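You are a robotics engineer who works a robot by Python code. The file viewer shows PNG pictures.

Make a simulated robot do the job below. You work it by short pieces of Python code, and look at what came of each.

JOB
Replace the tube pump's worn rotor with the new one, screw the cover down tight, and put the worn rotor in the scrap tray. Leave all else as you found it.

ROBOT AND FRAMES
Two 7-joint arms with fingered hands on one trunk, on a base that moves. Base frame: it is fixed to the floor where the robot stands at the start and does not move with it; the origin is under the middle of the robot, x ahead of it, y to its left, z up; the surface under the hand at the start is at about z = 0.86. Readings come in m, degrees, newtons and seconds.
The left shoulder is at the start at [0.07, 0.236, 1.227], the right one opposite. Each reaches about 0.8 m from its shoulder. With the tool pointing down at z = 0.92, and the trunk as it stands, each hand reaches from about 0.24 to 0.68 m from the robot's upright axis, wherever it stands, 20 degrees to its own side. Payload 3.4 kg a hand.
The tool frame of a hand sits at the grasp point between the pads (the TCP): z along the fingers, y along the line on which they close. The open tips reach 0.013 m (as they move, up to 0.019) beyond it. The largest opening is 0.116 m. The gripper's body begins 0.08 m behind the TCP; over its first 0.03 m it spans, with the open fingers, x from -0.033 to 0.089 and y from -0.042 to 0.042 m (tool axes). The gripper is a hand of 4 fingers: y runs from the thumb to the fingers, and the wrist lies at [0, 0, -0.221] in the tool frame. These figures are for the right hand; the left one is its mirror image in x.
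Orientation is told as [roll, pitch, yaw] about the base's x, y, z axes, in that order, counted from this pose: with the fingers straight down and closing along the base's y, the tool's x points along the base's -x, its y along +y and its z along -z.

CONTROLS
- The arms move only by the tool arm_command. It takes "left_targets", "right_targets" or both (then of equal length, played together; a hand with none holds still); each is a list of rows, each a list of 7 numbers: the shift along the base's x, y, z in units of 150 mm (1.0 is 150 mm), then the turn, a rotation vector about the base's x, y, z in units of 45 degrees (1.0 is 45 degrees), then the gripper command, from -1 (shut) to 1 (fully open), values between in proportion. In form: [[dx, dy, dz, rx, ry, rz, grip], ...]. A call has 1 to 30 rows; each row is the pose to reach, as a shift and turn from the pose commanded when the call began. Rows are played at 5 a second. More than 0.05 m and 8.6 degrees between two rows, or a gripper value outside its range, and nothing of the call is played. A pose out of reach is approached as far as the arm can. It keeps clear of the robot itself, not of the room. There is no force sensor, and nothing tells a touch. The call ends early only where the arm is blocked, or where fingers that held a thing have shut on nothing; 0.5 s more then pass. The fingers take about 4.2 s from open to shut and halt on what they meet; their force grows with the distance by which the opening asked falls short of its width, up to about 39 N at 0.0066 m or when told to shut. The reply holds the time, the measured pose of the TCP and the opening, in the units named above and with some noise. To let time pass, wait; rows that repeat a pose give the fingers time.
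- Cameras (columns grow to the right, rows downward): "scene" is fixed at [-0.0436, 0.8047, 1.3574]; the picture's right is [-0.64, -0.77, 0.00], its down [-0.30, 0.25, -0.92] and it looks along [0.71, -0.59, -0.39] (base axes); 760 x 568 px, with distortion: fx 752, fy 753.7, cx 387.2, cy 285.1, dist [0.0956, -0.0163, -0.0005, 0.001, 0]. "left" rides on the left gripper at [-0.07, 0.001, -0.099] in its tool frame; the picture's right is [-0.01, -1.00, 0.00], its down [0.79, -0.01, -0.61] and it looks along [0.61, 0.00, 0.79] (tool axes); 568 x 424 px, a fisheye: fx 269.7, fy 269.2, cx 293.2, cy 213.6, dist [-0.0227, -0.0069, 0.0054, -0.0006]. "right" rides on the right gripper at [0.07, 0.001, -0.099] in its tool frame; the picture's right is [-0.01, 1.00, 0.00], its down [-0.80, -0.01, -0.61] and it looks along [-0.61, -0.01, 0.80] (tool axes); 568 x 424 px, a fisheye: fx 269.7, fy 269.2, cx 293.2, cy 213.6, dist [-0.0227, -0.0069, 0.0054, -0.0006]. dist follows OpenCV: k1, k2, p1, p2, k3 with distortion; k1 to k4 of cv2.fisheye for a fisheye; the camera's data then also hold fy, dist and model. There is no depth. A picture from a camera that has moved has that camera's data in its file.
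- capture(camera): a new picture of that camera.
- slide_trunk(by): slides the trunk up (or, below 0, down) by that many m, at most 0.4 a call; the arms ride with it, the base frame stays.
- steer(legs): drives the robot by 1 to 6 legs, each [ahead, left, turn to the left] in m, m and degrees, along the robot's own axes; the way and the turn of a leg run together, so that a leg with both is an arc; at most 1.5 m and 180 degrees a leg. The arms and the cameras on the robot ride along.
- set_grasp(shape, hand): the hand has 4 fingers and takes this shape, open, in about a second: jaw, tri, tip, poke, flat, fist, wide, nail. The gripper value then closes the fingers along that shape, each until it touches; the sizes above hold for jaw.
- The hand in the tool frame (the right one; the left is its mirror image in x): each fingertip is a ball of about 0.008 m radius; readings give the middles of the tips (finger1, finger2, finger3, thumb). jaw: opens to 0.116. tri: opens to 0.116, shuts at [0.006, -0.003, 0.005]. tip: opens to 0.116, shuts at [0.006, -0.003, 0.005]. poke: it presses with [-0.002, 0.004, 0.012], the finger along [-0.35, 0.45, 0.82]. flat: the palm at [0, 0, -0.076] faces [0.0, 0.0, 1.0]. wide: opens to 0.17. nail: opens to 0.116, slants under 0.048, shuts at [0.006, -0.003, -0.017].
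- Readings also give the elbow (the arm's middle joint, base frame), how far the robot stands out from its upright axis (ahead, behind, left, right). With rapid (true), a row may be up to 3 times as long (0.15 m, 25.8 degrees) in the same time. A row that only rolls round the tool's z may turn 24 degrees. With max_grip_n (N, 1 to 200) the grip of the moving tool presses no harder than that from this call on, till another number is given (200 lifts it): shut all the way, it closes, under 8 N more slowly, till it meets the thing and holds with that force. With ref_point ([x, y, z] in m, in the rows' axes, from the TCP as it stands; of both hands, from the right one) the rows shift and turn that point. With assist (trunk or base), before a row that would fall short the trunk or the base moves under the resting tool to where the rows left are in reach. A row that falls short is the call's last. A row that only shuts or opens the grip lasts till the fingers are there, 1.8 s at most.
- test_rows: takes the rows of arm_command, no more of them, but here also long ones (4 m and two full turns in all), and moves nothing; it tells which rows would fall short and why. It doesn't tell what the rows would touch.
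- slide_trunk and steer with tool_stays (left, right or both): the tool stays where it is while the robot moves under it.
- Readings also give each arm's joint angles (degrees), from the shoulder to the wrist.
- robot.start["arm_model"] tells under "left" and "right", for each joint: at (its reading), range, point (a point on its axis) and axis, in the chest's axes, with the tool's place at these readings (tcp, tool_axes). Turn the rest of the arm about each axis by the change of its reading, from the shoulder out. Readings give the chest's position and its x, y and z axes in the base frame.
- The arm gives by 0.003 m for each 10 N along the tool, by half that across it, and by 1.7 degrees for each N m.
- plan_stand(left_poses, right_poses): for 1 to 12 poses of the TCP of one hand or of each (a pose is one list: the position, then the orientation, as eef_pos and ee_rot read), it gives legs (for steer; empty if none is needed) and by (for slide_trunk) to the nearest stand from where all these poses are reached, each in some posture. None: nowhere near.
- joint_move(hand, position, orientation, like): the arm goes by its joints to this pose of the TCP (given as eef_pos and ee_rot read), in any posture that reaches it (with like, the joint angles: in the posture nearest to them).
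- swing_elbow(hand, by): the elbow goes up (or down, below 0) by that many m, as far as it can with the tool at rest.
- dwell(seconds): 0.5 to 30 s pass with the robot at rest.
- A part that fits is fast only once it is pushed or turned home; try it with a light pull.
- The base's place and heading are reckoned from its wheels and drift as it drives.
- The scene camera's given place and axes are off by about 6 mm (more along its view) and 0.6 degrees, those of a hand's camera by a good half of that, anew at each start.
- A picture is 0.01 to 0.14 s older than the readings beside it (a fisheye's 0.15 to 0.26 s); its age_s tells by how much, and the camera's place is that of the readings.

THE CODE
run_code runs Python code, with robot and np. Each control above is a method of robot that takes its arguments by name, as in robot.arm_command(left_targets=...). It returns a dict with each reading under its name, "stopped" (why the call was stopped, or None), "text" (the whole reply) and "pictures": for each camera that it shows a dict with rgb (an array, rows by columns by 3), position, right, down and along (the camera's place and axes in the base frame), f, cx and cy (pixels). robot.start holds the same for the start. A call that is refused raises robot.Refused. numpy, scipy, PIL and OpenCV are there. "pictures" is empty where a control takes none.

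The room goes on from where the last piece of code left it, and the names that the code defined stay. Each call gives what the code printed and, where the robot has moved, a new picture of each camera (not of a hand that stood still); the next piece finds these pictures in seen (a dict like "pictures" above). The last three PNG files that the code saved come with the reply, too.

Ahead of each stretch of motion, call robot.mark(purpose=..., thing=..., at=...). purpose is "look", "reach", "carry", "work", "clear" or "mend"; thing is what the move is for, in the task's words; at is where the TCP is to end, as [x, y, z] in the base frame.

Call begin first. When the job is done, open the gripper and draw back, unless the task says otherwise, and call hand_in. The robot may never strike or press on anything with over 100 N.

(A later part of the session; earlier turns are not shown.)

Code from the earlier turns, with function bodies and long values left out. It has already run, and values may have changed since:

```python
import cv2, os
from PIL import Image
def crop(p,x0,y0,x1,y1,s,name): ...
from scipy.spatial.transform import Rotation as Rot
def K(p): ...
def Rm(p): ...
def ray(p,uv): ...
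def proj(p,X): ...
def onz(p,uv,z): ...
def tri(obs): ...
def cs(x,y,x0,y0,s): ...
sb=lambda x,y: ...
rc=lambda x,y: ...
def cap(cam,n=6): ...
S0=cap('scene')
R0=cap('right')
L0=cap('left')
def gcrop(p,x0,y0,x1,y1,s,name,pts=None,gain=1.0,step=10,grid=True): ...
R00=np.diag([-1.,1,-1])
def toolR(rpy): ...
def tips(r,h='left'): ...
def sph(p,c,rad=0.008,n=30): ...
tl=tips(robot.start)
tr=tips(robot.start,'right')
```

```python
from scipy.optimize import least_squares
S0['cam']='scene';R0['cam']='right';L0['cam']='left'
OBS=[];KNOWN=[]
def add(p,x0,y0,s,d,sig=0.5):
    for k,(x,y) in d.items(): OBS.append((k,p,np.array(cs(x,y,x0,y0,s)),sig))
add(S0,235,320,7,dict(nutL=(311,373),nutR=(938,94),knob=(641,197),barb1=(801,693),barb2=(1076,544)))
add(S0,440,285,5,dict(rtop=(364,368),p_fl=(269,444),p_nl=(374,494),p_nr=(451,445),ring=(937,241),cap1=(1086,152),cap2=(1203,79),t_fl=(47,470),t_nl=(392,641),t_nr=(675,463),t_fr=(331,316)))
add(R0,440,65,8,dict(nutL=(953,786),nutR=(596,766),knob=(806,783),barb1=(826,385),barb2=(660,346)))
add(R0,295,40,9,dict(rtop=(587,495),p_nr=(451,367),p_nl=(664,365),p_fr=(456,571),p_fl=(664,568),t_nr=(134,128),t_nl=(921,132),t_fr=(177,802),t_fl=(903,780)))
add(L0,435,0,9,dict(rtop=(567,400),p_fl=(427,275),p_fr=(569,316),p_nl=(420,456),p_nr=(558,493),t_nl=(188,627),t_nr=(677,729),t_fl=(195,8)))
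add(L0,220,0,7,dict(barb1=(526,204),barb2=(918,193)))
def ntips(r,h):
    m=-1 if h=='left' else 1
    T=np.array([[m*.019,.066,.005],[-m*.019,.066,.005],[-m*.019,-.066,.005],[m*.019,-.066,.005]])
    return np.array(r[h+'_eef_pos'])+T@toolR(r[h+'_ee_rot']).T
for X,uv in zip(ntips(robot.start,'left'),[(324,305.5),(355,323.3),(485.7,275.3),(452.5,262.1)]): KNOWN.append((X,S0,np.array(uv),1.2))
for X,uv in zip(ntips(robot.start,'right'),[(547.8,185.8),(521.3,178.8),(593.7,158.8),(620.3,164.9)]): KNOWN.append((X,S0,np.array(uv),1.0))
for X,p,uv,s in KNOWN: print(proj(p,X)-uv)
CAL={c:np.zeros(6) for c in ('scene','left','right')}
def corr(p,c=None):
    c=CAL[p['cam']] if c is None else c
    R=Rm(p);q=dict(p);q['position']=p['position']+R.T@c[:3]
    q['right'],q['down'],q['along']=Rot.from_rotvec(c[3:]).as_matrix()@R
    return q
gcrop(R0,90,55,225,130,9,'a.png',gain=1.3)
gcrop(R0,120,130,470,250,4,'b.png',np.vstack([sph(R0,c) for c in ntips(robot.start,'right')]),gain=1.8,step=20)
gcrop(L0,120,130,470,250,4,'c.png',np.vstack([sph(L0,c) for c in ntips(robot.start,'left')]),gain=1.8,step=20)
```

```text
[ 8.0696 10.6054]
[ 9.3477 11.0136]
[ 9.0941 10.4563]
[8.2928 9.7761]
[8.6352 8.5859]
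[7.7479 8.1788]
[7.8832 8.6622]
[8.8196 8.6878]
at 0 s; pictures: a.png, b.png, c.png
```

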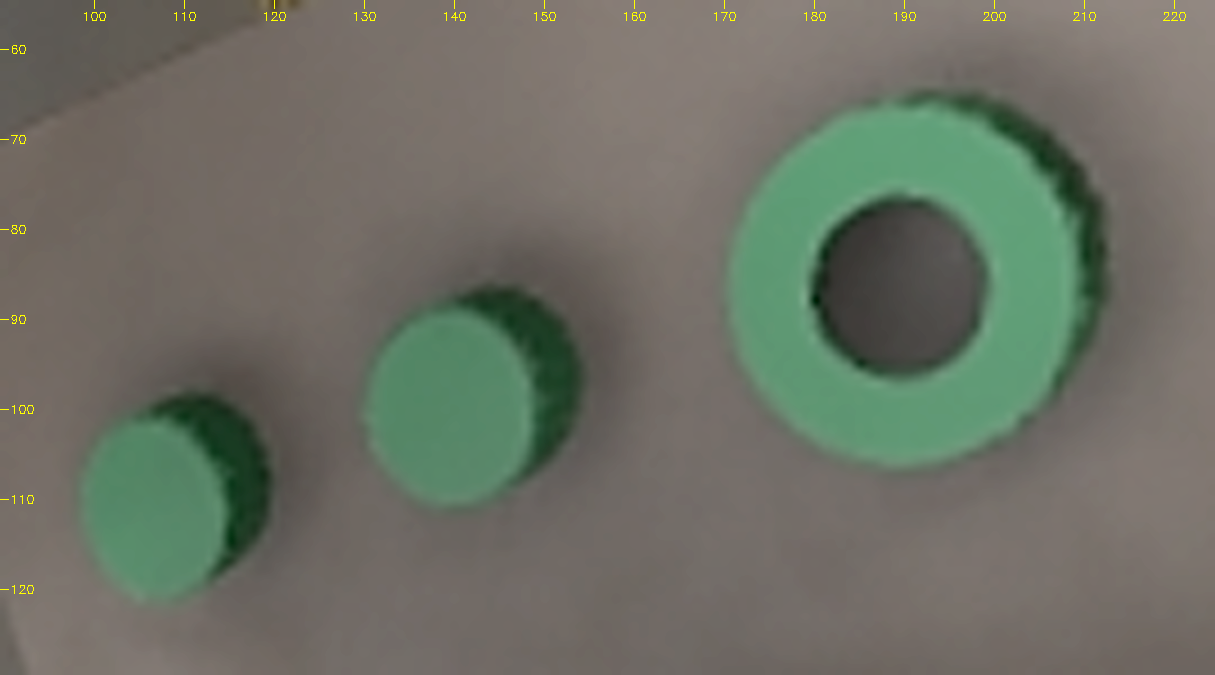

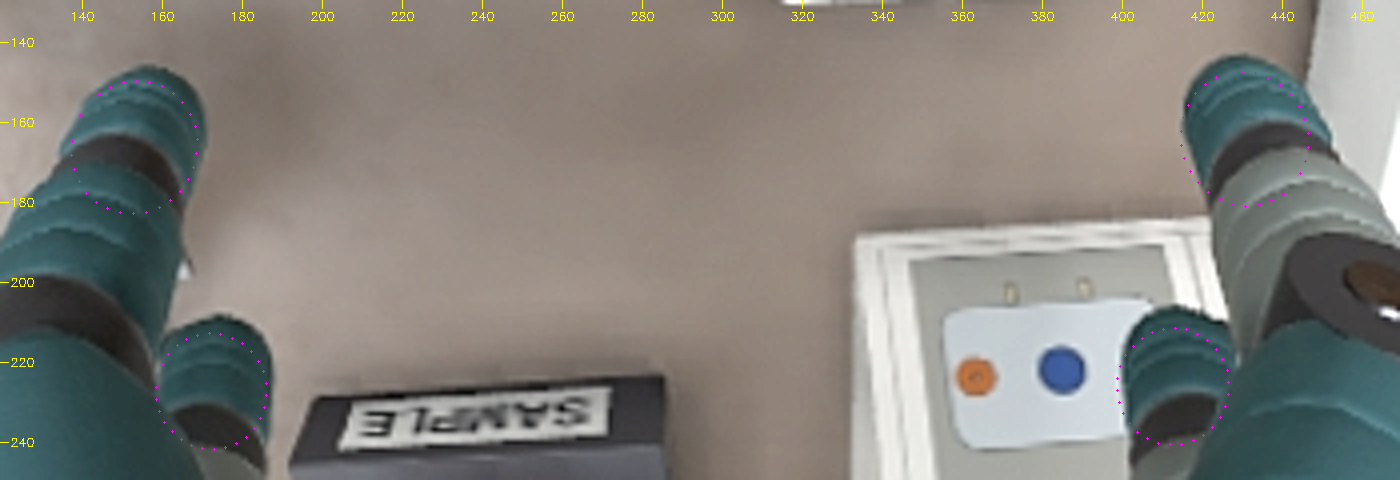

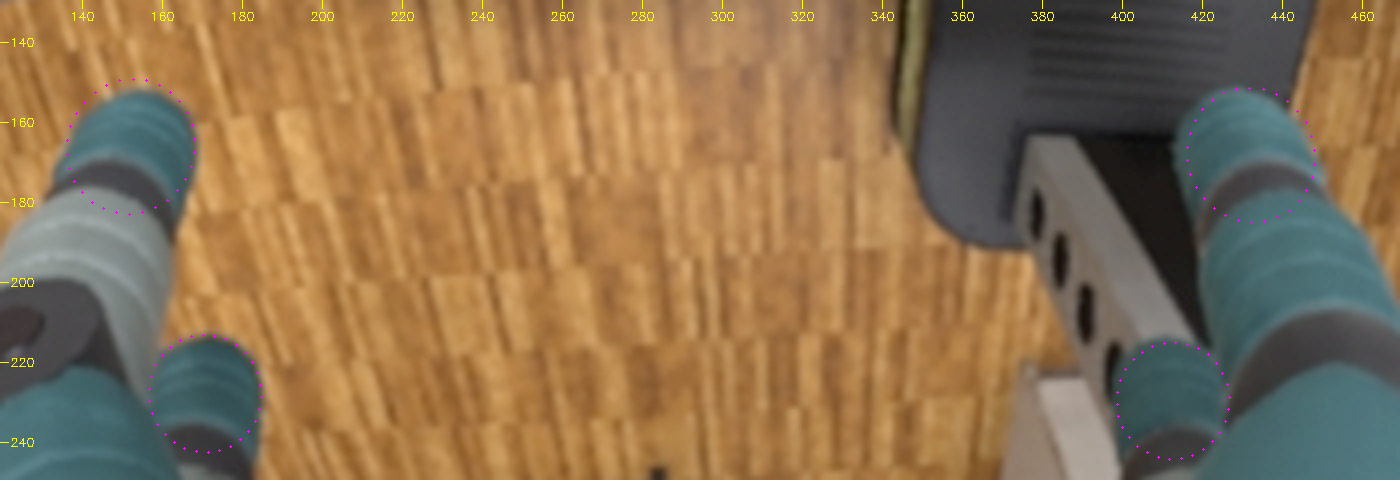

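```python
add(R0,90,55,9,dict(ring=(900,287),cap1=(450,407),cap2=(154,508)))
for X,d in zip(ntips(robot.start,'right'),[(-0.3,-4.2),(0.8,-5.0),(1.0,-4.2),(1.5,-3.7)]): KNOWN.append((X,R0,proj(R0,X)+d,1.2))
for X,d in zip(ntips(robot.start,'left'),[(0.5,2.0),(-0.3,0),(-0.5,-0.7),(-2,0.3)]): KNOWN.append((X,L0,proj(L0,X)+d,1.2))
EXTRA=[]  # functions of the landmark dict giving weighted residuals
EXTRA.append(lambda M:[(M['nutL'][2]-M['nutR'][2])/.0005]+[(M[a][2]-M['t_fl'][2])/.0005 for a in('t_nl','t_nr','t_fr')]+[(M[a][2]-M['p_fl'][2])/.0003 for a in('p_nl','p_nr','p_fr')]+[(M['cap1'][2]-M['cap2'][2])/.0005])
LM={}
def BA(verbose=True):
    names=sorted({o[0] for o in OBS})
    for n in names:
        if n not in LM: LM[n]=tri([(corr(p),uv) for k,p,uv,s in OBS if k==n])[0]
    cams=['scene','left','right']
    x0=np.concatenate([CAL[c] for c in cams]+[LM[n] for n in names])
    def f(x):
        C={c:x[6*i:6*i+6] for i,c in enumerate(cams)};M={n:x[18+3*i:21+3*i] for i,n in enumerate(names)}
        cache={}
        def cp(p):
            if id(p) not in cache: cache[id(p)]=corr(p,C[p['cam']])
            return cache[id(p)]
        r=[(proj(cp(p),M[k])-uv)/s for k,p,uv,s in OBS]+[(proj(cp(p),X)-uv)/s for X,p,uv,s in KNOWN]
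        r.append(C['scene']/np.array([.005,.005,.009,.01,.01,.01]))
        for c in('left','right'): r.append(C[c]/np.array([.0025,.0025,.004,.006,.006,.006]))
        for e in EXTRA: r.append(np.array(e(M)))
        return np.concatenate(r)
    s=least_squares(f,x0,x_scale=.001,loss='soft_l1',f_scale=2)
    cov=np.linalg.inv(s.jac.T@s.jac);sd=np.sqrt(np.diag(cov))
    for i,c in enumerate(cams):
        CAL[c]=s.x[6*i:6*i+6]
        if verbose: print(c,CAL[c][:3]*1000,np.degrees(CAL[c][3:]))
    for i,n in enumerate(names):
        LM[n]=s.x[18+3*i:21+3*i]
        if verbose: print(n,LM[n],(sd[18+3*i:21+3*i]*1000).round(1))
    print('rms',np.sqrt(np.mean(s.fun**2)),'worst',[(OBS[i][0],OBS[i][1]['cam'],s.fun[2*i:2*i+2].round(1)) for i in range(len(OBS)) if np.abs(s.fun[2*i:2*i+2]).max()>2])
BA()
Sc,Lc,Rc=corr(S0),corr(L0),corr(R0)
print('red tray rim',[onz(Lc,cs(x,y,50,20,5),0.89) for x,y in[(133,262),(403,124),(487,468),(215,556)]], 'base',onz(Lc,cs(455,120,50,20,5),0.86),onz(Lc,cs(526,440,50,20,5),0.86))
print('table corner',onz(Lc,cs(120,625,50,20,5),0.86),onz(Lc,(300,101),.86),onz(Sc,(748,318),.86),onz(Sc,(410,567),.86))
print('pump bottom',onz(Sc,(315,542),.86),onz(Sc,(444,461),.86),onz(Sc,(213,462),.86))
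print('board bottom',onz(Sc,(154,471),.86),onz(Sc,(429,339),.86))
print('bottle',onz(Sc,(88,500),.86),onz(Sc,(20,550),.86))
```

```text
scene [ 3.594   2.3763 -5.0042] [ 0.5496 -0.3014  0.0372]
left [ 0.5225  0.1257 -1.101 ] [-0.1252  0.0824 -0.3578]
right [-0.5408  2.073  -0.635 ] [ 0.084  -0.0354 -0.1239]
barb1 [0.4268 0.4505 0.9604] [0.8 0.6 1. ]
barb2 [0.4314 0.3986 0.9603] [0.8 0.6 1. ]
cap1 [ 0.4562 -0.1289  0.8766] [1.3 1.9 1.9]
cap2 [ 0.4616 -0.1983  0.8767] [1.4 2.4 1.9]
knob [0.491  0.4289 1.0004] [1.  0.9 1. ]
nutL [0.4865 0.4869 0.9961] [1. 1. 1.]
nutR [0.4956 0.3718 0.9962] [0.9 0.9 0.9]
p_fl [0.4768 0.1932 0.8898] [1.  0.7 1. ]
p_fr [0.4796 0.1621 0.8898] [1.  0.8 1.1]
p_nl [0.4456 0.1908 0.8897] [0.9 0.7 1. ]
p_nr [0.4484 0.1598 0.8898] [0.9 0.8 1.1]
ring [ 0.4491 -0.0446  0.878 ] [1.2 1.4 1.7]
rtop [0.4628 0.1762 0.9099] [0.9 0.8 1.2]
t_fl [0.509  0.2372 0.884 ] [1.1 0.8 1.1]
t_fr [0.5184 0.1234 0.8838] [1.1 0.9 1.2]
t_nl [0.406  0.229  0.8842] [0.9 0.7 1.1]
t_nr [0.4153 0.1157 0.8839] [0.9 0.8 1.1]
rms 0.39655087810770207 worst []
red tray rim [array([0.4262, 0.7764, 0.89  ]), array([0.4393, 0.6657, 0.89  ]), array([0.3349, 0.6538, 0.89  ]), array([0.3235, 0.7668, 0.89  ])] base [0.4381 0.6663 0.86  ] [0.3346 0.6562 0.86  ]
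table corner [0.297  0.8569 0.86  ] [0.3293 0.4417 0.86  ] [ 0.3848 -0.2527  0.86  ] [0.3303 0.4585 0.86  ]
pump bottom [0.409  0.5053 0.86  ] [0.4191 0.3309 0.86  ] [0.576  0.5203 0.86  ]
board bottom [0.6022 0.5737 0.86  ] [0.6328 0.1539 0.86  ]
bottle [0.6016 0.641  0.86  ] [0.5741 0.7099 0.86  ]
at 0 s; pictures: none, as the robot has not moved
```

```python
robot.mark(purpose='reach',thing='left thumb nut of the cover',at=[0.4865,0.487,0.996])
r=robot.set_grasp(shape='tri',hand='left');print(r['text'])
p0=np.array(robot.start['left_eef_pos'])
for nm,t,yaw in [('nutL',[.4865,.487,.996],-60),('nutR',[.4956,.372,.996],-60),('red',[.383,.718,.91],0),('red2',[.375,.705,.91],0),('redhigh',[.383,.718,1.0],0),('new',[.4626,.1764,.905],0),('cov',[.47,.59,.88],0)]:
    d=(np.array(t)-p0)/.15
    print(nm,robot.test_rows(left_targets=[[*d,0,0,yaw/45,1]])['text'])
```

```text
time_s: 0.9
left_eef_pos: [0.344, 0.4527, 1.1259]
left_ee_rot: [-0.1, 0.1, 0.1]
left_gripper_width: 0.1159
left_shape: tri
left_fingertips: [[-0.0188, 0.0658, 0.0049], [0.0189, 0.0665, 0.0052], [0.0194, -0.0661, 0.0054], [-0.0186, -0.0652, 0.0049]]
left_joint angles: [19.9, 128.2, -21.2, 112.9, -55.7, 79.6, -84.2]
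left_elbow: [0.0385, 0.4593, 1.3879]
right_eef_pos: [0.4652, 0.0944, 1.1311]
right_ee_rot: [0.0, 0.0, 0.0]
right_gripper_width: 0.1158
right_shape: jaw
right_fingertips: [[0.0195, 0.0654, 0.0048], [-0.0185, 0.067, 0.005], [-0.0193, -0.0664, 0.0053], [0.0185, -0.0662, 0.0049]]
right_joint angles: [99.5, -7.6, -77.5, 60.5, -87.2, 104.3, 159.4]
right_elbow: [0.3332, -0.1725, 1.2777]
trunk travel left (down, up): [-0.733, 0.207]
robot x, y, heading: [-0.0026, -0.004, 0.1]
stands out: [0.511, 0.263, 0.532, 0.293]
chest position: [0.0028, 0.0032, 1.2258]
chest axes: [[1.0, 0.0, -0.0022], [0.0, 1.0, -0.0019], [0.0022, 0.0019, 1.0]]
nutL every row is in reach
left fingertips at the last pose, as now bent (base frame): [[0.553, 0.503, 0.991], [0.534, 0.535, 0.991], [0.42, 0.469, 0.991], [0.439, 0.436, 0.991]]
nutR every row is in reach
left fingertips at the last pose, as now bent (base frame): [[0.562, 0.388, 0.991], [0.543, 0.42, 0.991], [0.429, 0.354, 0.991], [0.448, 0.321, 0.991]]
red every row is in reach
left fingertips at the last pose, as now bent (base frame): [[0.402, 0.783, 0.905], [0.364, 0.783, 0.905], [0.364, 0.651, 0.905], [0.402, 0.651, 0.905]]
red2 every row is in reach
left fingertips at the last pose, as now bent (base frame): [[0.394, 0.77, 0.905], [0.356, 0.77, 0.905], [0.356, 0.638, 0.905], [0.394, 0.638, 0.905]]
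redhigh every row is in reach
left fingertips at the last pose, as now bent (base frame): [[0.402, 0.783, 0.995], [0.364, 0.783, 0.995], [0.364, 0.651, 0.995], [0.402, 0.651, 0.995]]
new left hand would fall short: row 1 (row 1: the arm would meet the other arm; short by 0.042 m and 0.0 degrees; the last pose is in reach with the trunk moved by 0.05 m; with assist the robot looks for a place from which the rows are in reach)
left fingertips at the last pose, as now bent (base frame): [[0.481, 0.241, 0.9], [0.443, 0.241, 0.9], [0.444, 0.109, 0.9], [0.482, 0.109, 0.9]]
cov every row is in reach
left fingertips at the last pose, as now bent (base frame): [[0.489, 0.655, 0.875], [0.451, 0.655, 0.875], [0.451, 0.523, 0.875], [0.489, 0.523, 0.875]]
at 1 s; pictures: scene
```

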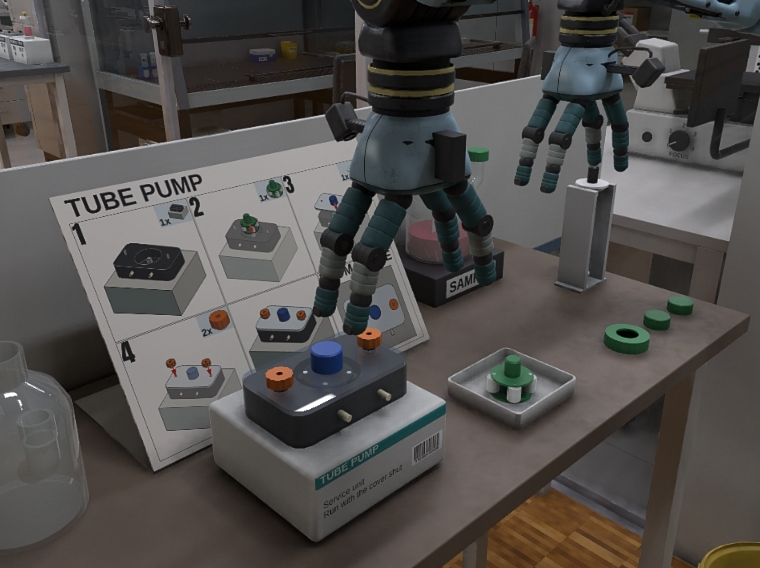

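```python
CMD={'left':dict(p=np.array([0.344,0.453,1.126]),yaw=0.,tilt=np.zeros(2),g=1.),'right':dict(p=np.array([0.465,0.0945,1.131]),yaw=0.,tilt=np.zeros(2),g=1.)}
G=lambda w:float(np.clip(w/0.058-1,-1,1))
def Rof(yaw,tilt): return Rot.from_rotvec(np.radians([tilt[0],tilt[1],0]))*Rot.from_euler('z',yaw,degrees=True)
LOG=[]
def brief(r,h='left'):
    print('t',r['time_s'],'stopped',r['stopped'],'pos',r[h+'_eef_pos'],'rot',r[h+'_ee_rot'],'w',r[h+'_gripper_width'],'cmd',CMD[h]['p'],round(CMD[h]['yaw'],1))
    print('  tips',r[h+'_fingertips'],'\n  joints',r[h+'_joint angles'],'elbow',r[h+'_elbow'],'chest',r['chest position'],r['robot x, y, heading'])
def mkrows(poses,h):
    c=CMD[h];R0_=Rof(c['yaw'],c['tilt']);rows=[]
    for p,yaw,tilt,g in poses:
        if np.allclose(tilt,0) and np.allclose(c['tilt'],0): rv=np.array([0,0,yaw-c['yaw']])
        else: rv=np.degrees((Rof(yaw,tilt)*R0_.inv()).as_rotvec())
        rows.append([float(v) for v in (*((np.array(p)-c['p'])/.15),*(rv/45),g)])
    return rows
def play(poses,h='left',quiet=False,**kw):
    global last
    for i in range(0,len(poses),30):
        ch=poses[i:i+30]
        r=robot.arm_command(**{h+'_targets':mkrows(ch,h)},**kw);last=r
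        p,yaw,tilt,g=ch[-1];CMD[h]=dict(p=np.array(p,float),yaw=float(yaw),tilt=np.array(tilt,float),g=g)
        LOG.append((h,dict(CMD[h]),{k:v for k,v in r.items() if k!='pictures'}))
        if r['stopped']:
            print('STOPPED',r['text']);raise RuntimeError('stopped')
    if not quiet: brief(r,h)
    return r
def path(wps,h='left',step=0.03,astep=8.,blend=0.02,slow=0.5):
    """wps: dicts with p,yaw,tilt,g ; rounded corners, eased end"""
    c=CMD[h];pts=[np.array([*c['p'],c['yaw'],*c['tilt'],c['g']])]
    for w in wps:
        q=pts[-1].copy()
        if 'p' in w:q[:3]=w['p']
        if 'yaw' in w:q[3]=w['yaw']
        if 'tilt' in w:q[4:6]=w['tilt']
        if 'g' in w:q[6]=w['g']
        pts.append(q)
    dense=[pts[0]]
    for i in range(1,len(pts)-1):
        a,b,d=pts[i-1],pts[i],pts[i+1]
        f1=min(.5,blend/max(1e-6,np.linalg.norm((b-a)[:3])));f2=min(.5,blend/max(1e-6,np.linalg.norm((d-b)[:3])))
        s,e=b+(a-b)*f1,b+(d-b)*f2
        for t in np.linspace(0,1,9): dense.append((1-t)**2*s+2*t*(1-t)*b+t*t*e)
    dense.append(pts[-1]);D=np.array(dense);dd=np.diff(D,axis=0)
    cost=np.max([np.linalg.norm(dd[:,:3],axis=1)/step,np.linalg.norm(dd[:,3:6],axis=1)/astep,np.abs(dd[:,6])/.1],axis=0)+1e-9
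    s=np.r_[0,np.cumsum(cost)];n=max(1,int(np.ceil(s[-1]+(2*(1-slow) if s[-1]>1.5 else 0)-1e-6)))
    w=np.ones(n)
    if n>2:w[0]=w[-1]=slow
    ss=np.cumsum(w)/w.sum()*s[-1]
    Q=np.array([np.interp(ss,s,D[:,k]) for k in range(7)]).T
    return [(q[:3],q[3],q[4:6],float(q[6])) for q in Q]
def shot(cam,n=4):
    q=cap(cam,n);q['cam']=cam;q['r']=last;return q
r=play(path([dict(p=[0.4865,0.487,1.055],yaw=-55,g=G(0.046))]))
print(r['text'])
L1=shot('left');S1=shot('scene')
```

```text
t 5.1 stopped None pos [0.4862, 0.4864, 1.0545] rot [0.2, 0.1, -54.8] w 0.0462 cmd [0.4865 0.487  1.055 ] -55.0
  tips [[-0.019, 0.0308, 0.0054], [0.0194, 0.0312, 0.0051], [0.0189, -0.0308, 0.0051], [-0.0192, -0.0314, 0.0038]] 
  joints [-35.9, 123.7, 18.0, 78.3, -58.4, 75.3, -144.7] elbow [0.1847, 0.4596, 1.3385] chest [0.0034, 0.0026, 1.2278] [-0.0026, -0.004, 0.1]
time_s: 5.1
left_eef_pos: [0.4862, 0.4864, 1.0545]
left_ee_rot: [0.2, 0.1, -54.8]
left_gripper_width: 0.0462
left_shape: tri
left_fingertips: [[-0.019, 0.0308, 0.0054], [0.0194, 0.0312, 0.0051], [0.0189, -0.0308, 0.0051], [-0.0192, -0.0314, 0.0038]]
left_joint angles: [-35.9, 123.7, 18.0, 78.3, -58.4, 75.3, -144.7]
left_elbow: [0.1847, 0.4596, 1.3385]
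right_eef_pos: [0.4652, 0.0944, 1.1306]
right_ee_rot: [0.0, 0.0, 0.0]
right_gripper_width: 0.1158
right_shape: jaw
right_fingertips: [[0.0195, 0.0654, 0.0048], [-0.0185, 0.067, 0.005], [-0.0193, -0.0664, 0.0053], [0.0185, -0.0662, 0.0049]]
right_joint angles: [99.5, -7.4, -77.5, 60.8, -87.2, 104.3, 159.6]
right_elbow: [0.334, -0.1708, 1.279]
left joints allow a turn about the tool's z of: [30.0, -330.0]
trunk travel left (down, up): [-0.733, 0.207]
robot x, y, heading: [-0.0026, -0.004, 0.1]
stands out: [0.555, 0.263, 0.547, 0.293]
chest position: [0.0034, 0.0026, 1.2278]
chest axes: [[1.0, 0.0, -0.0029], [0.0, 1.0, -0.0019], [0.0029, 0.0019, 1.0]]
at 5 s; pictures: scene, left
```

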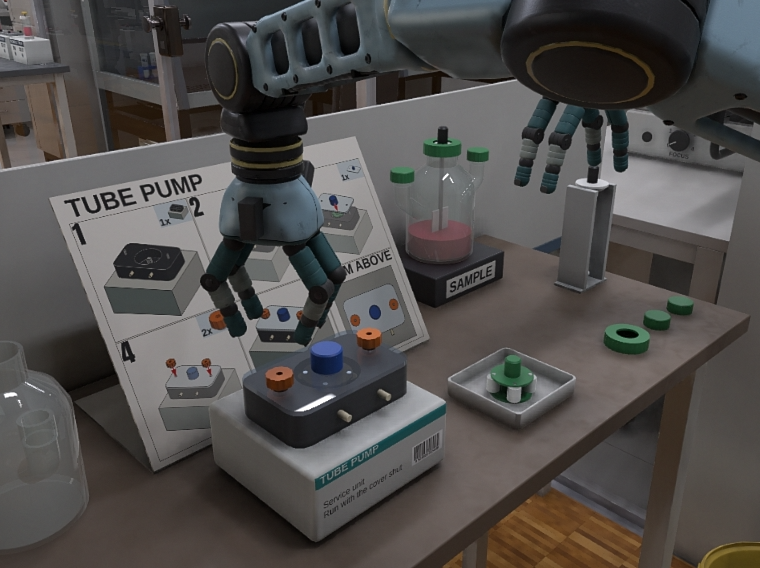

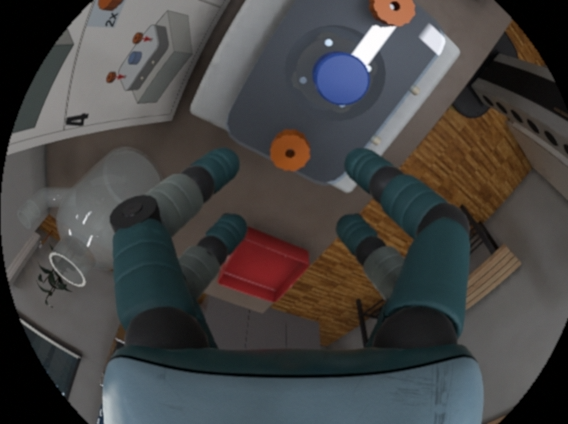

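```python
gcrop(L1,255,0,440,185,6,'a.png',[proj(corr(L1),LM[k]) for k in('nutL','nutR','knob','barb1','barb2')],gain=1.3)
gcrop(S1,255,355,305,400,20,'b.png',gain=1.3)
gcrop(S1,270,130,440,350,5,'c.png',gain=1.2,grid=False)
```

```text
at 5 s; pictures: a.png, b.png, c.png
```

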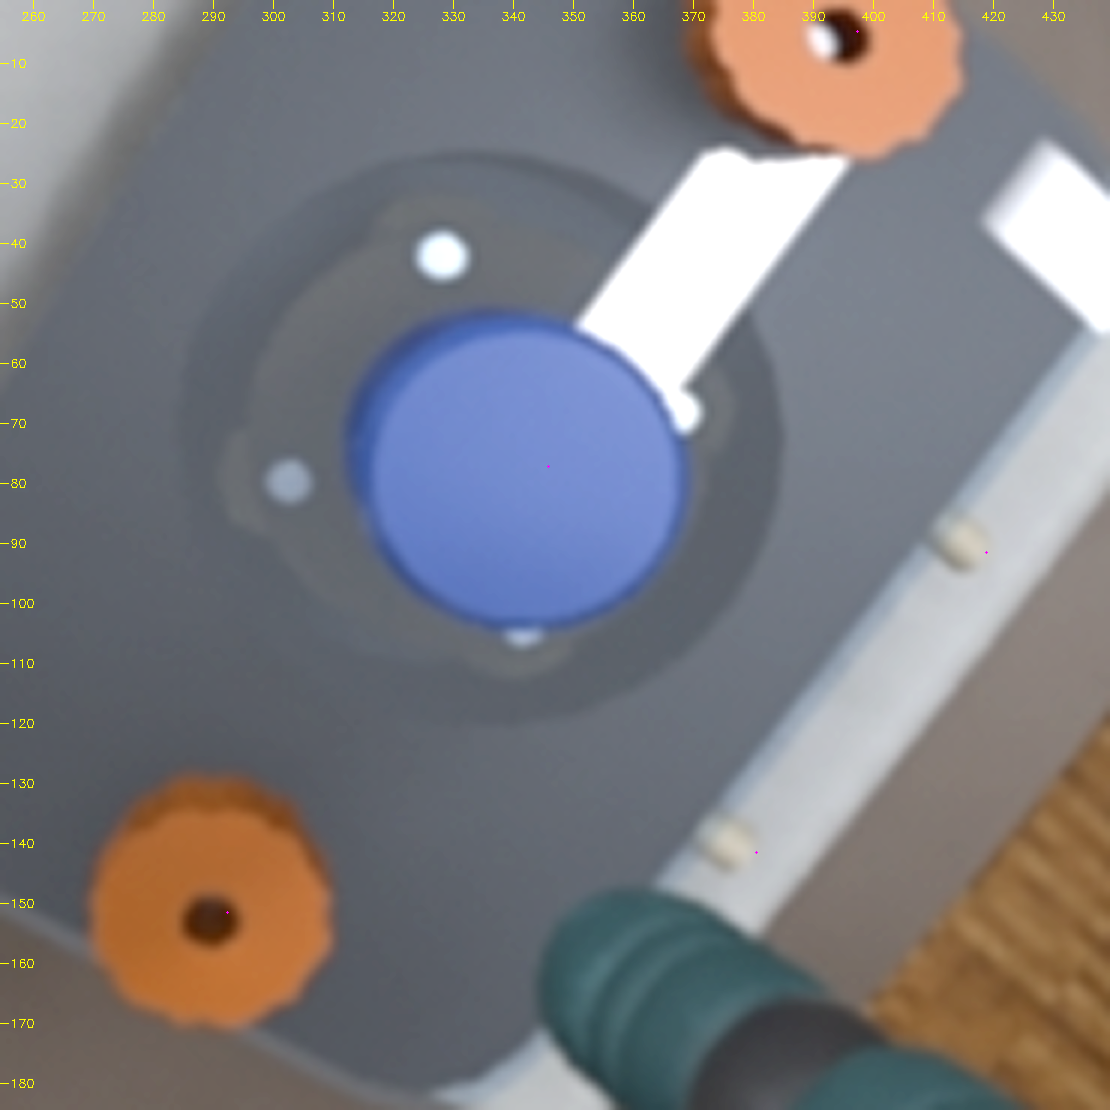

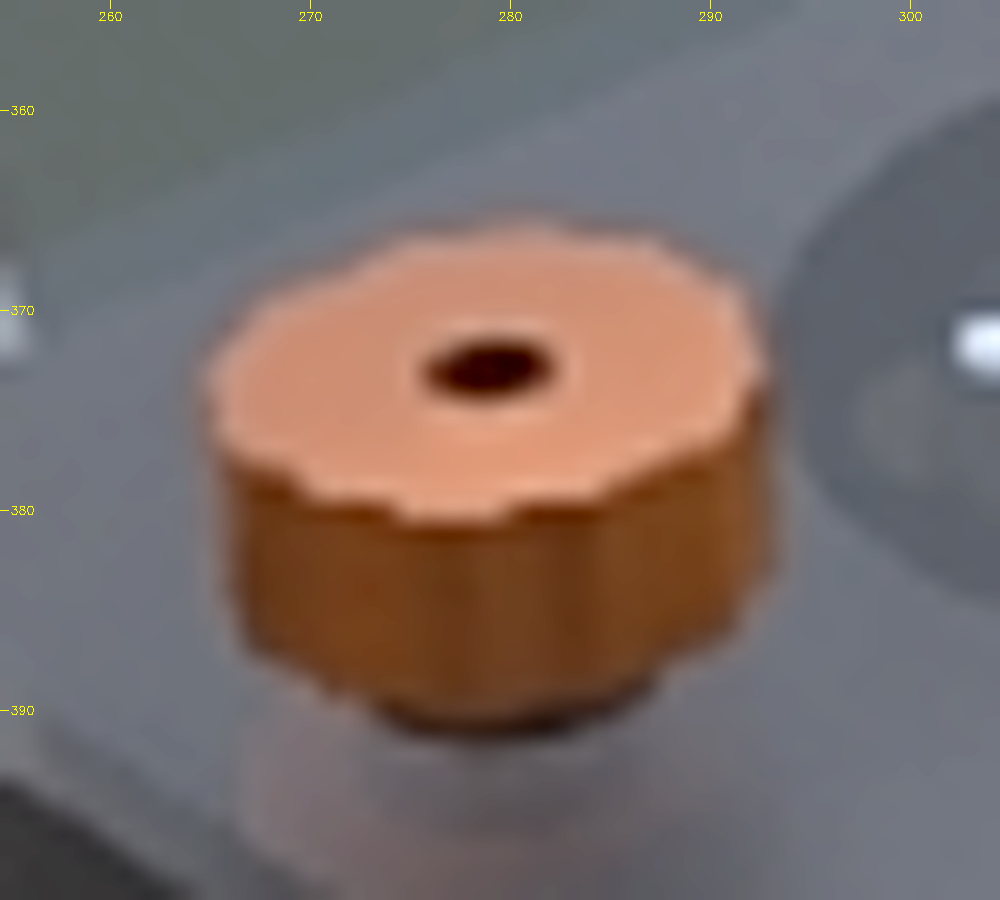

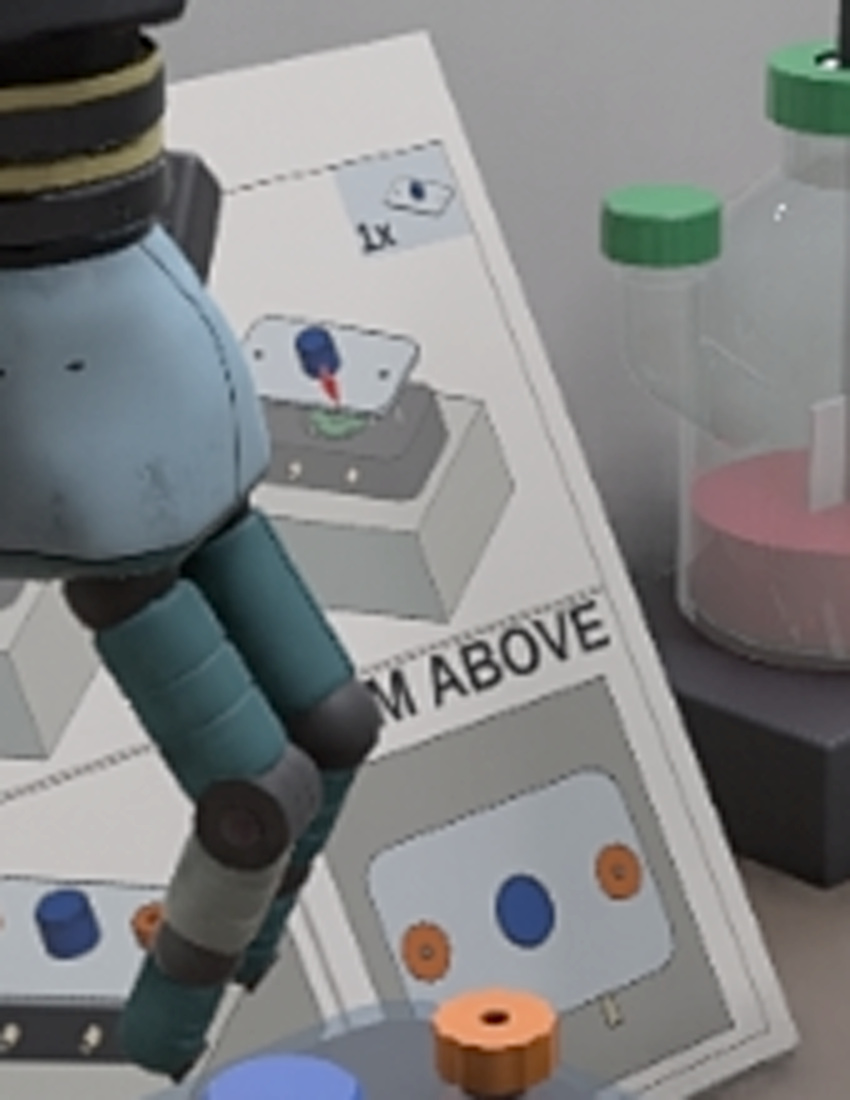

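```python
add(L1,255,0,6,dict(nutL=(211,921),nutR=(838,35),knob=(526,475),barb1=(737,852),barb2=(967,551),w_fr=(443,255),w_fl=(289,481),w_nr=(677,411),w_nl=(523,624)),0.6)
add(S0,235,320,7,dict(w_fl=(492,365),w_nl=(632,445),w_nr=(798,366)))
OBS=[o for o in OBS if o[0]!='w_fr']
EXTRA.append(lambda M:[(M[a][2]-M['w_fl'][2])/.0003 for a in('w_nl','w_nr')])
BA()
def ortho(p,c,z,half,res=0.0001,gain=1.3):
    """top view on plane z: up = +x, left = +y"""
    n=int(2*half/res);a=(np.arange(n)-(n-1)/2)*res
    Y,X=np.meshgrid(c[1]-a,c[0]-a)
    uv=proj(corr(p),np.c_[X.ravel(),Y.ravel(),np.full(X.size,z)]).astype(np.float32).reshape(n,n,2)
    im=cv2.remap(p['rgb'],uv[...,0],uv[...,1],cv2.INTER_CUBIC)
    return (255*np.clip(im/255.*gain,0,1)**.8).astype(np.uint8).copy()
def rings(im,rs,res=0.0001):
    n=im.shape[0];c=(n-1)/2
    for r_ in rs:
        for t in np.linspace(0,2*np.pi,72,endpoint=False): cv2.circle(im,(int(round(c+r_/res*np.cos(t))),int(round(c+r_/res*np.sin(t)))),1,(255,0,255),-1)
    cv2.drawMarker(im,(int(c),int(c)),(0,255,255),0,12,1);return im
def save(name,*ims): Image.fromarray(np.hstack(ims)).save(name)
save('a.png',*[rings(ortho(p,LM['nutL'],LM['nutL'][2],.018,.00006),[.003,.013],.00006) for p in(L1,S1)])
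save('b.png',*[rings(ortho(p,LM['knob'],LM['knob'][2]-.001,.022,.00007),[.016],.00007) for p in(L1,S1)])
def circ(c,r_,z,n=48):
    t=np.linspace(0,2*np.pi,n,endpoint=False);return np.c_[c[0]+r_*np.cos(t),c[1]+r_*np.sin(t),np.full(n,z)]
zt=LM['nutL'][2]
gcrop(S1,255,330,365,400,12,'c.png',proj(corr(S1),np.vstack([circ(LM['nutL'],.013,zt),circ(LM['nutL'],.013,zt-.010),circ(LM['nutL'],.008,zt-.015),circ(LM['knob'],.016,zt-.015),circ(LM['knob'],.033,zt-.019,90)])),gain=1.4)
```

```text
scene [ 5.4705  3.4145 -8.8429] [ 0.4525 -0.0844 -0.1606]
left [ 1.3672  0.5628 -1.9769] [-0.3828  0.308  -0.1828]
right [-0.6408  1.3665 -0.5001] [ 0.4259 -0.0407 -0.1559]
barb1 [0.4285 0.4512 0.9593] [0.6 0.5 0.8]
barb2 [0.4331 0.3991 0.9591] [0.5 0.4 0.8]
cap1 [ 0.4582 -0.1297  0.8749] [1.2 1.9 1.8]
cap2 [ 0.4636 -0.1992  0.875 ] [1.4 2.3 1.8]
knob [0.4922 0.43   1.0002] [0.4 0.5 0.9]
nutL [0.4876 0.4882 0.996 ] [0.5 0.6 0.8]
nutR [0.497  0.3724 0.9959] [0.4 0.5 0.8]
p_fl [0.4786 0.1934 0.8887] [0.8 0.6 0.9]
p_fr [0.4814 0.1622 0.8887] [0.9 0.7 1. ]
p_nl [0.4473 0.1911 0.8886] [0.8 0.6 1. ]
p_nr [0.4501 0.1599 0.8887] [0.8 0.7 1. ]
ring [ 0.451  -0.045   0.8764] [1.1 1.4 1.6]
rtop [0.4644 0.1764 0.9089] [0.8 0.7 1.1]
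t_fl [0.5111 0.2375 0.8828] [0.9 0.6 1. ]
t_fr [0.5206 0.1234 0.8827] [1.  0.8 1.1]
t_nl [0.4076 0.2293 0.883 ] [0.8 0.6 1. ]
t_nr [0.4168 0.1158 0.8826] [0.9 0.7 1. ]
w_fl [0.5066 0.4471 0.9733] [0.5 0.5 0.9]
w_nl [0.4755 0.4446 0.9734] [0.5 0.5 0.9]
w_nr [0.478  0.4135 0.9733] [0.5 0.5 0.9]
rms 0.4686022128346314 worst []
at 5 s; pictures: a.png, b.png, c.png
```

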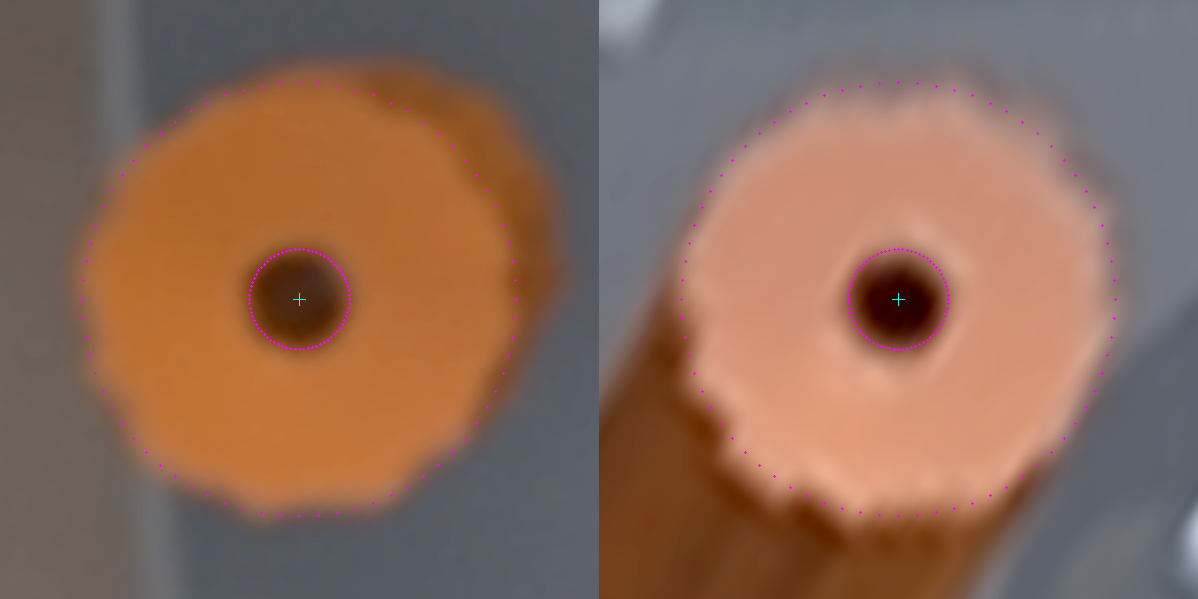

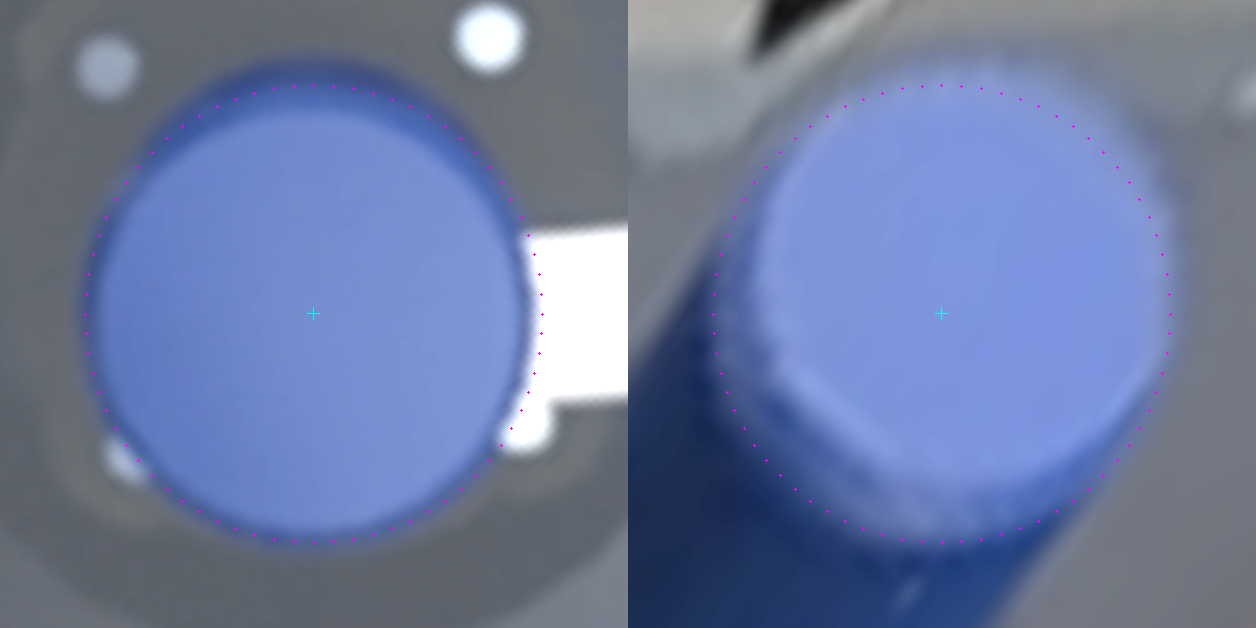

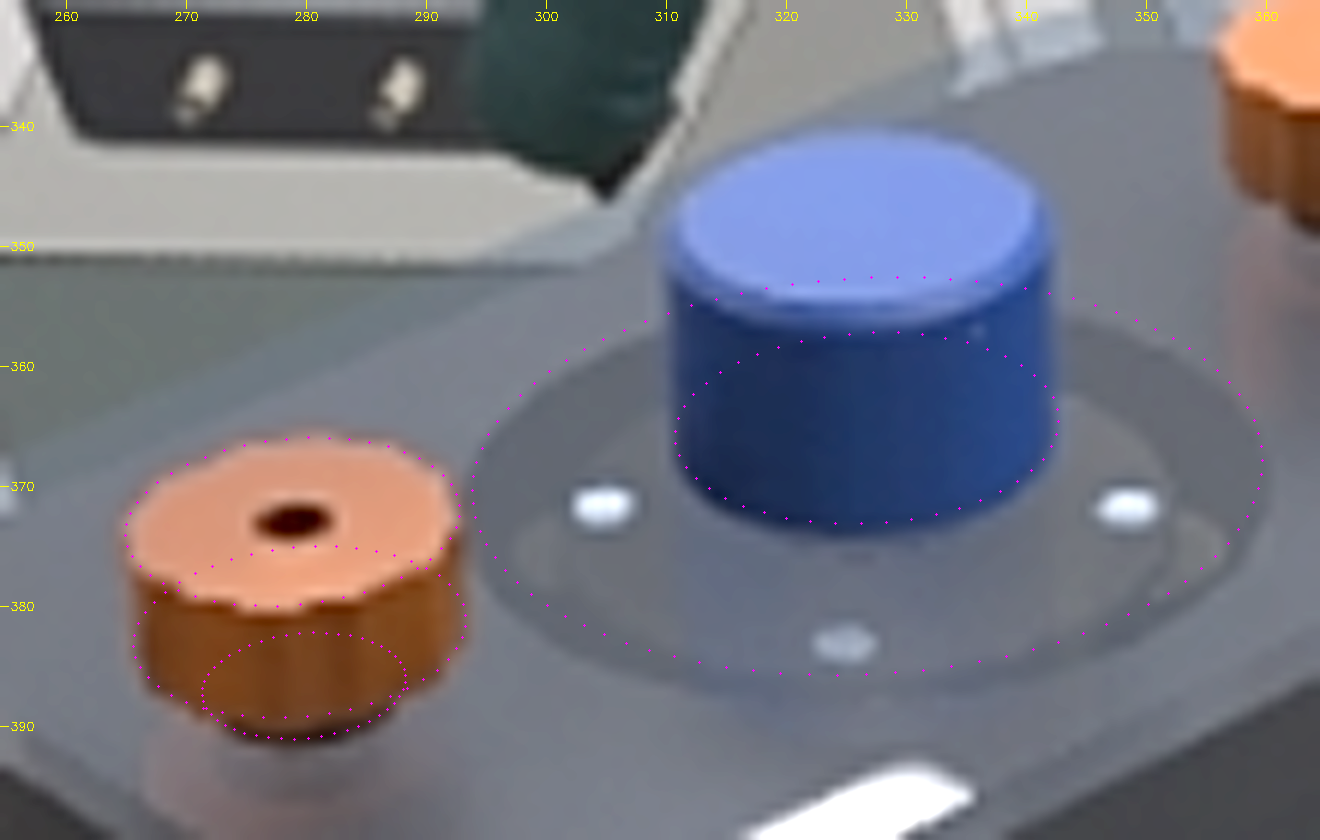

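```python
OFF=np.array([0.0003,0.0004,0.0003])
nL=np.array([*LM['nutL'][:2],0.9958])
robot.mark(purpose='reach',thing='left thumb nut of the cover',at=list(nL))
r=play(path([dict(p=nL+OFF+[0,0,.02],yaw=-72,g=G(0.022)),dict(p=nL+OFF,yaw=-75,g=G(0.018))],step=.015))
L2=shot('left');S2=shot('scene')
def tipov(p,r,h='left'): return np.vstack([sph(corr(p),c) for c in tips(r,h)])
gcrop(L2,210,130,380,280,6,'a.png',np.vstack([tipov(L2,r),proj(corr(L2),circ(LM['nutL'],.013,zt)),proj(corr(L2),circ(LM['nutL'],.003,zt,12))]),gain=1.5)
gcrop(S2,230,330,340,410,10,'b.png',tipov(S2,r),gain=1.5)
```

```text
t 7.1 stopped None pos [0.4886, 0.488, 0.9946] rot [-0.2, 0.0, -74.7] w 0.0165 cmd [0.4879 0.4886 0.9961] -75.0
  tips [[-0.0187, 0.0173, 0.005], [0.0194, 0.0175, 0.0043], [0.0185, -0.0178, 0.0043], [-0.0193, -0.0177, 0.0049]] 
  joints [-45.1, 122.0, 20.6, 78.0, -60.4, 68.6, -164.4] elbow [0.1979, 0.4615, 1.3167] chest [0.0035, 0.0027, 1.2278] [-0.0026, -0.004, 0.1]
at 7 s; pictures: scene, left, a.png, b.png
```

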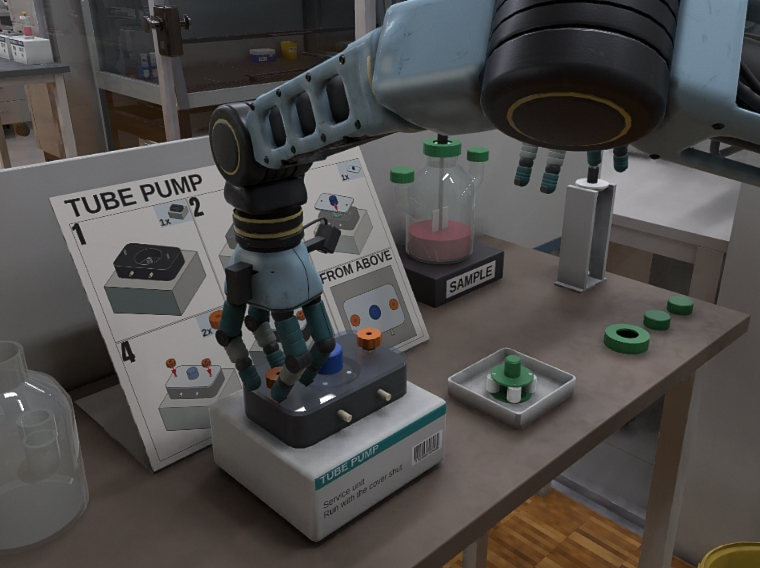

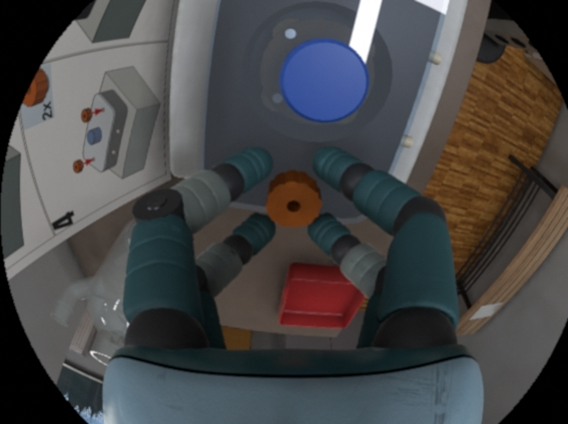

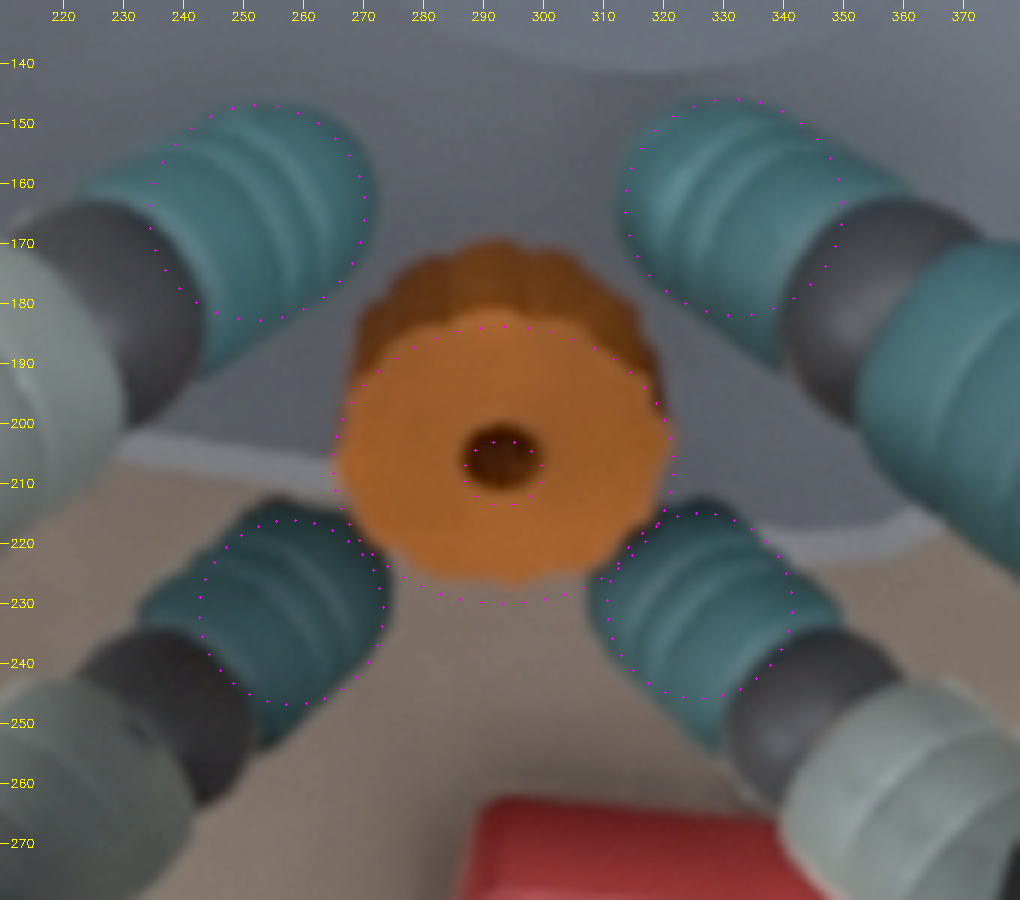

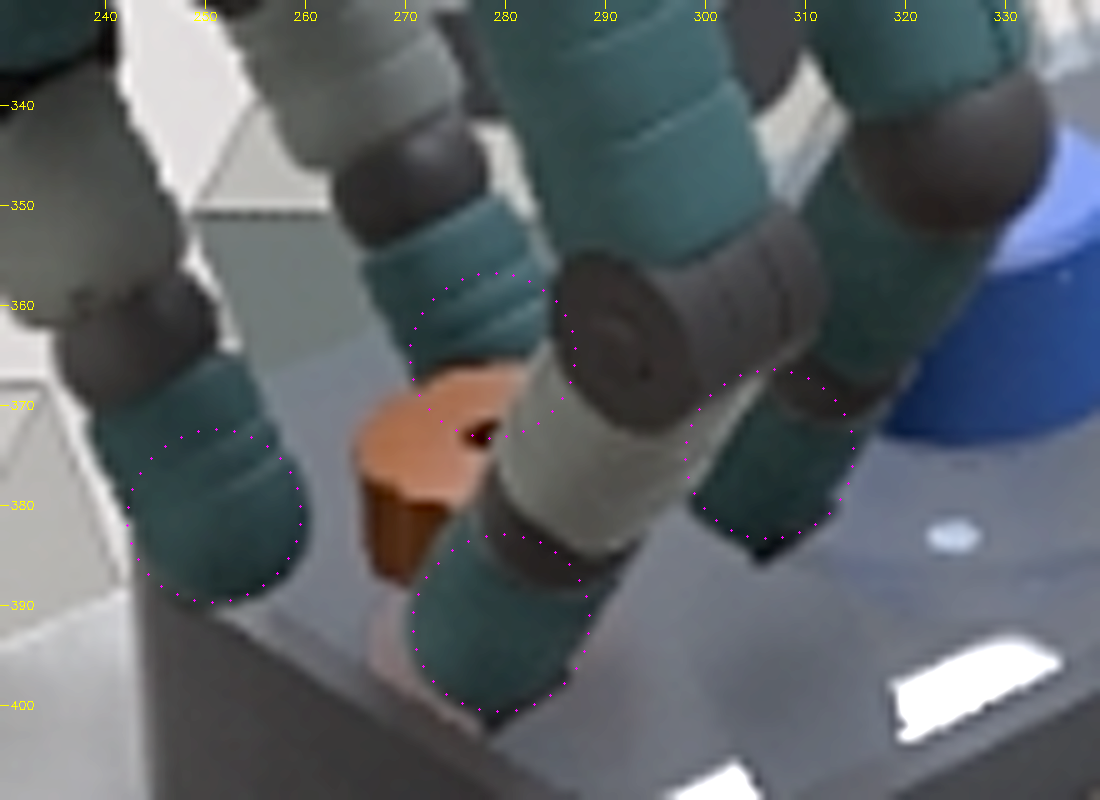

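```python
def cam_in_tool(p,r,h='left'):
    T=toolR(r[h+'_ee_rot']);return T.T@(p['position']-r[h+'_eef_pos']),Rm(p)@T
for p,rr in[(L0,robot.start),(L1,L1['r']),(L2,L2['r']),(L2['r']['pictures'].get('left',L2),L2['r']),(seen['left'],L2['r'])]:
    a,b=cam_in_tool(p,rr);print(a,b.ravel())
L2b=shot('left');print(L2b['position'],L2['position'])
gcrop(L2b,255,10,455,235,5,'a.png',[proj(corr(L2b),LM[k]) for k in('nutL','w_fl','knob','barb1','barb2')],gain=1.4)
```

```text
[-0.0703  0.0001 -0.0981] [-0.0092 -1.      0.0001  0.7943 -0.0074 -0.6074  0.6074 -0.0056  0.7944]
[-0.0696  0.0013 -0.0987] [-0.0107 -0.9999 -0.001   0.7952 -0.0079 -0.6063  0.6063 -0.0073  0.7952]
[-0.0708  0.0002 -0.0993] [-0.0067 -1.      0.0024  0.7956 -0.0068 -0.6057  0.6057 -0.0022  0.7957]
[-0.0708  0.0002 -0.0993] [-0.0067 -1.      0.0024  0.7956 -0.0068 -0.6057  0.6057 -0.0022  0.7957]
[-0.0708  0.0002 -0.0993] [-0.0067 -1.      0.0024  0.7956 -0.0068 -0.6057  0.6057 -0.0022  0.7957]
[0.5078 0.4198 1.0939] [0.5078 0.4198 1.0939]
at 7 s; pictures: a.png
```

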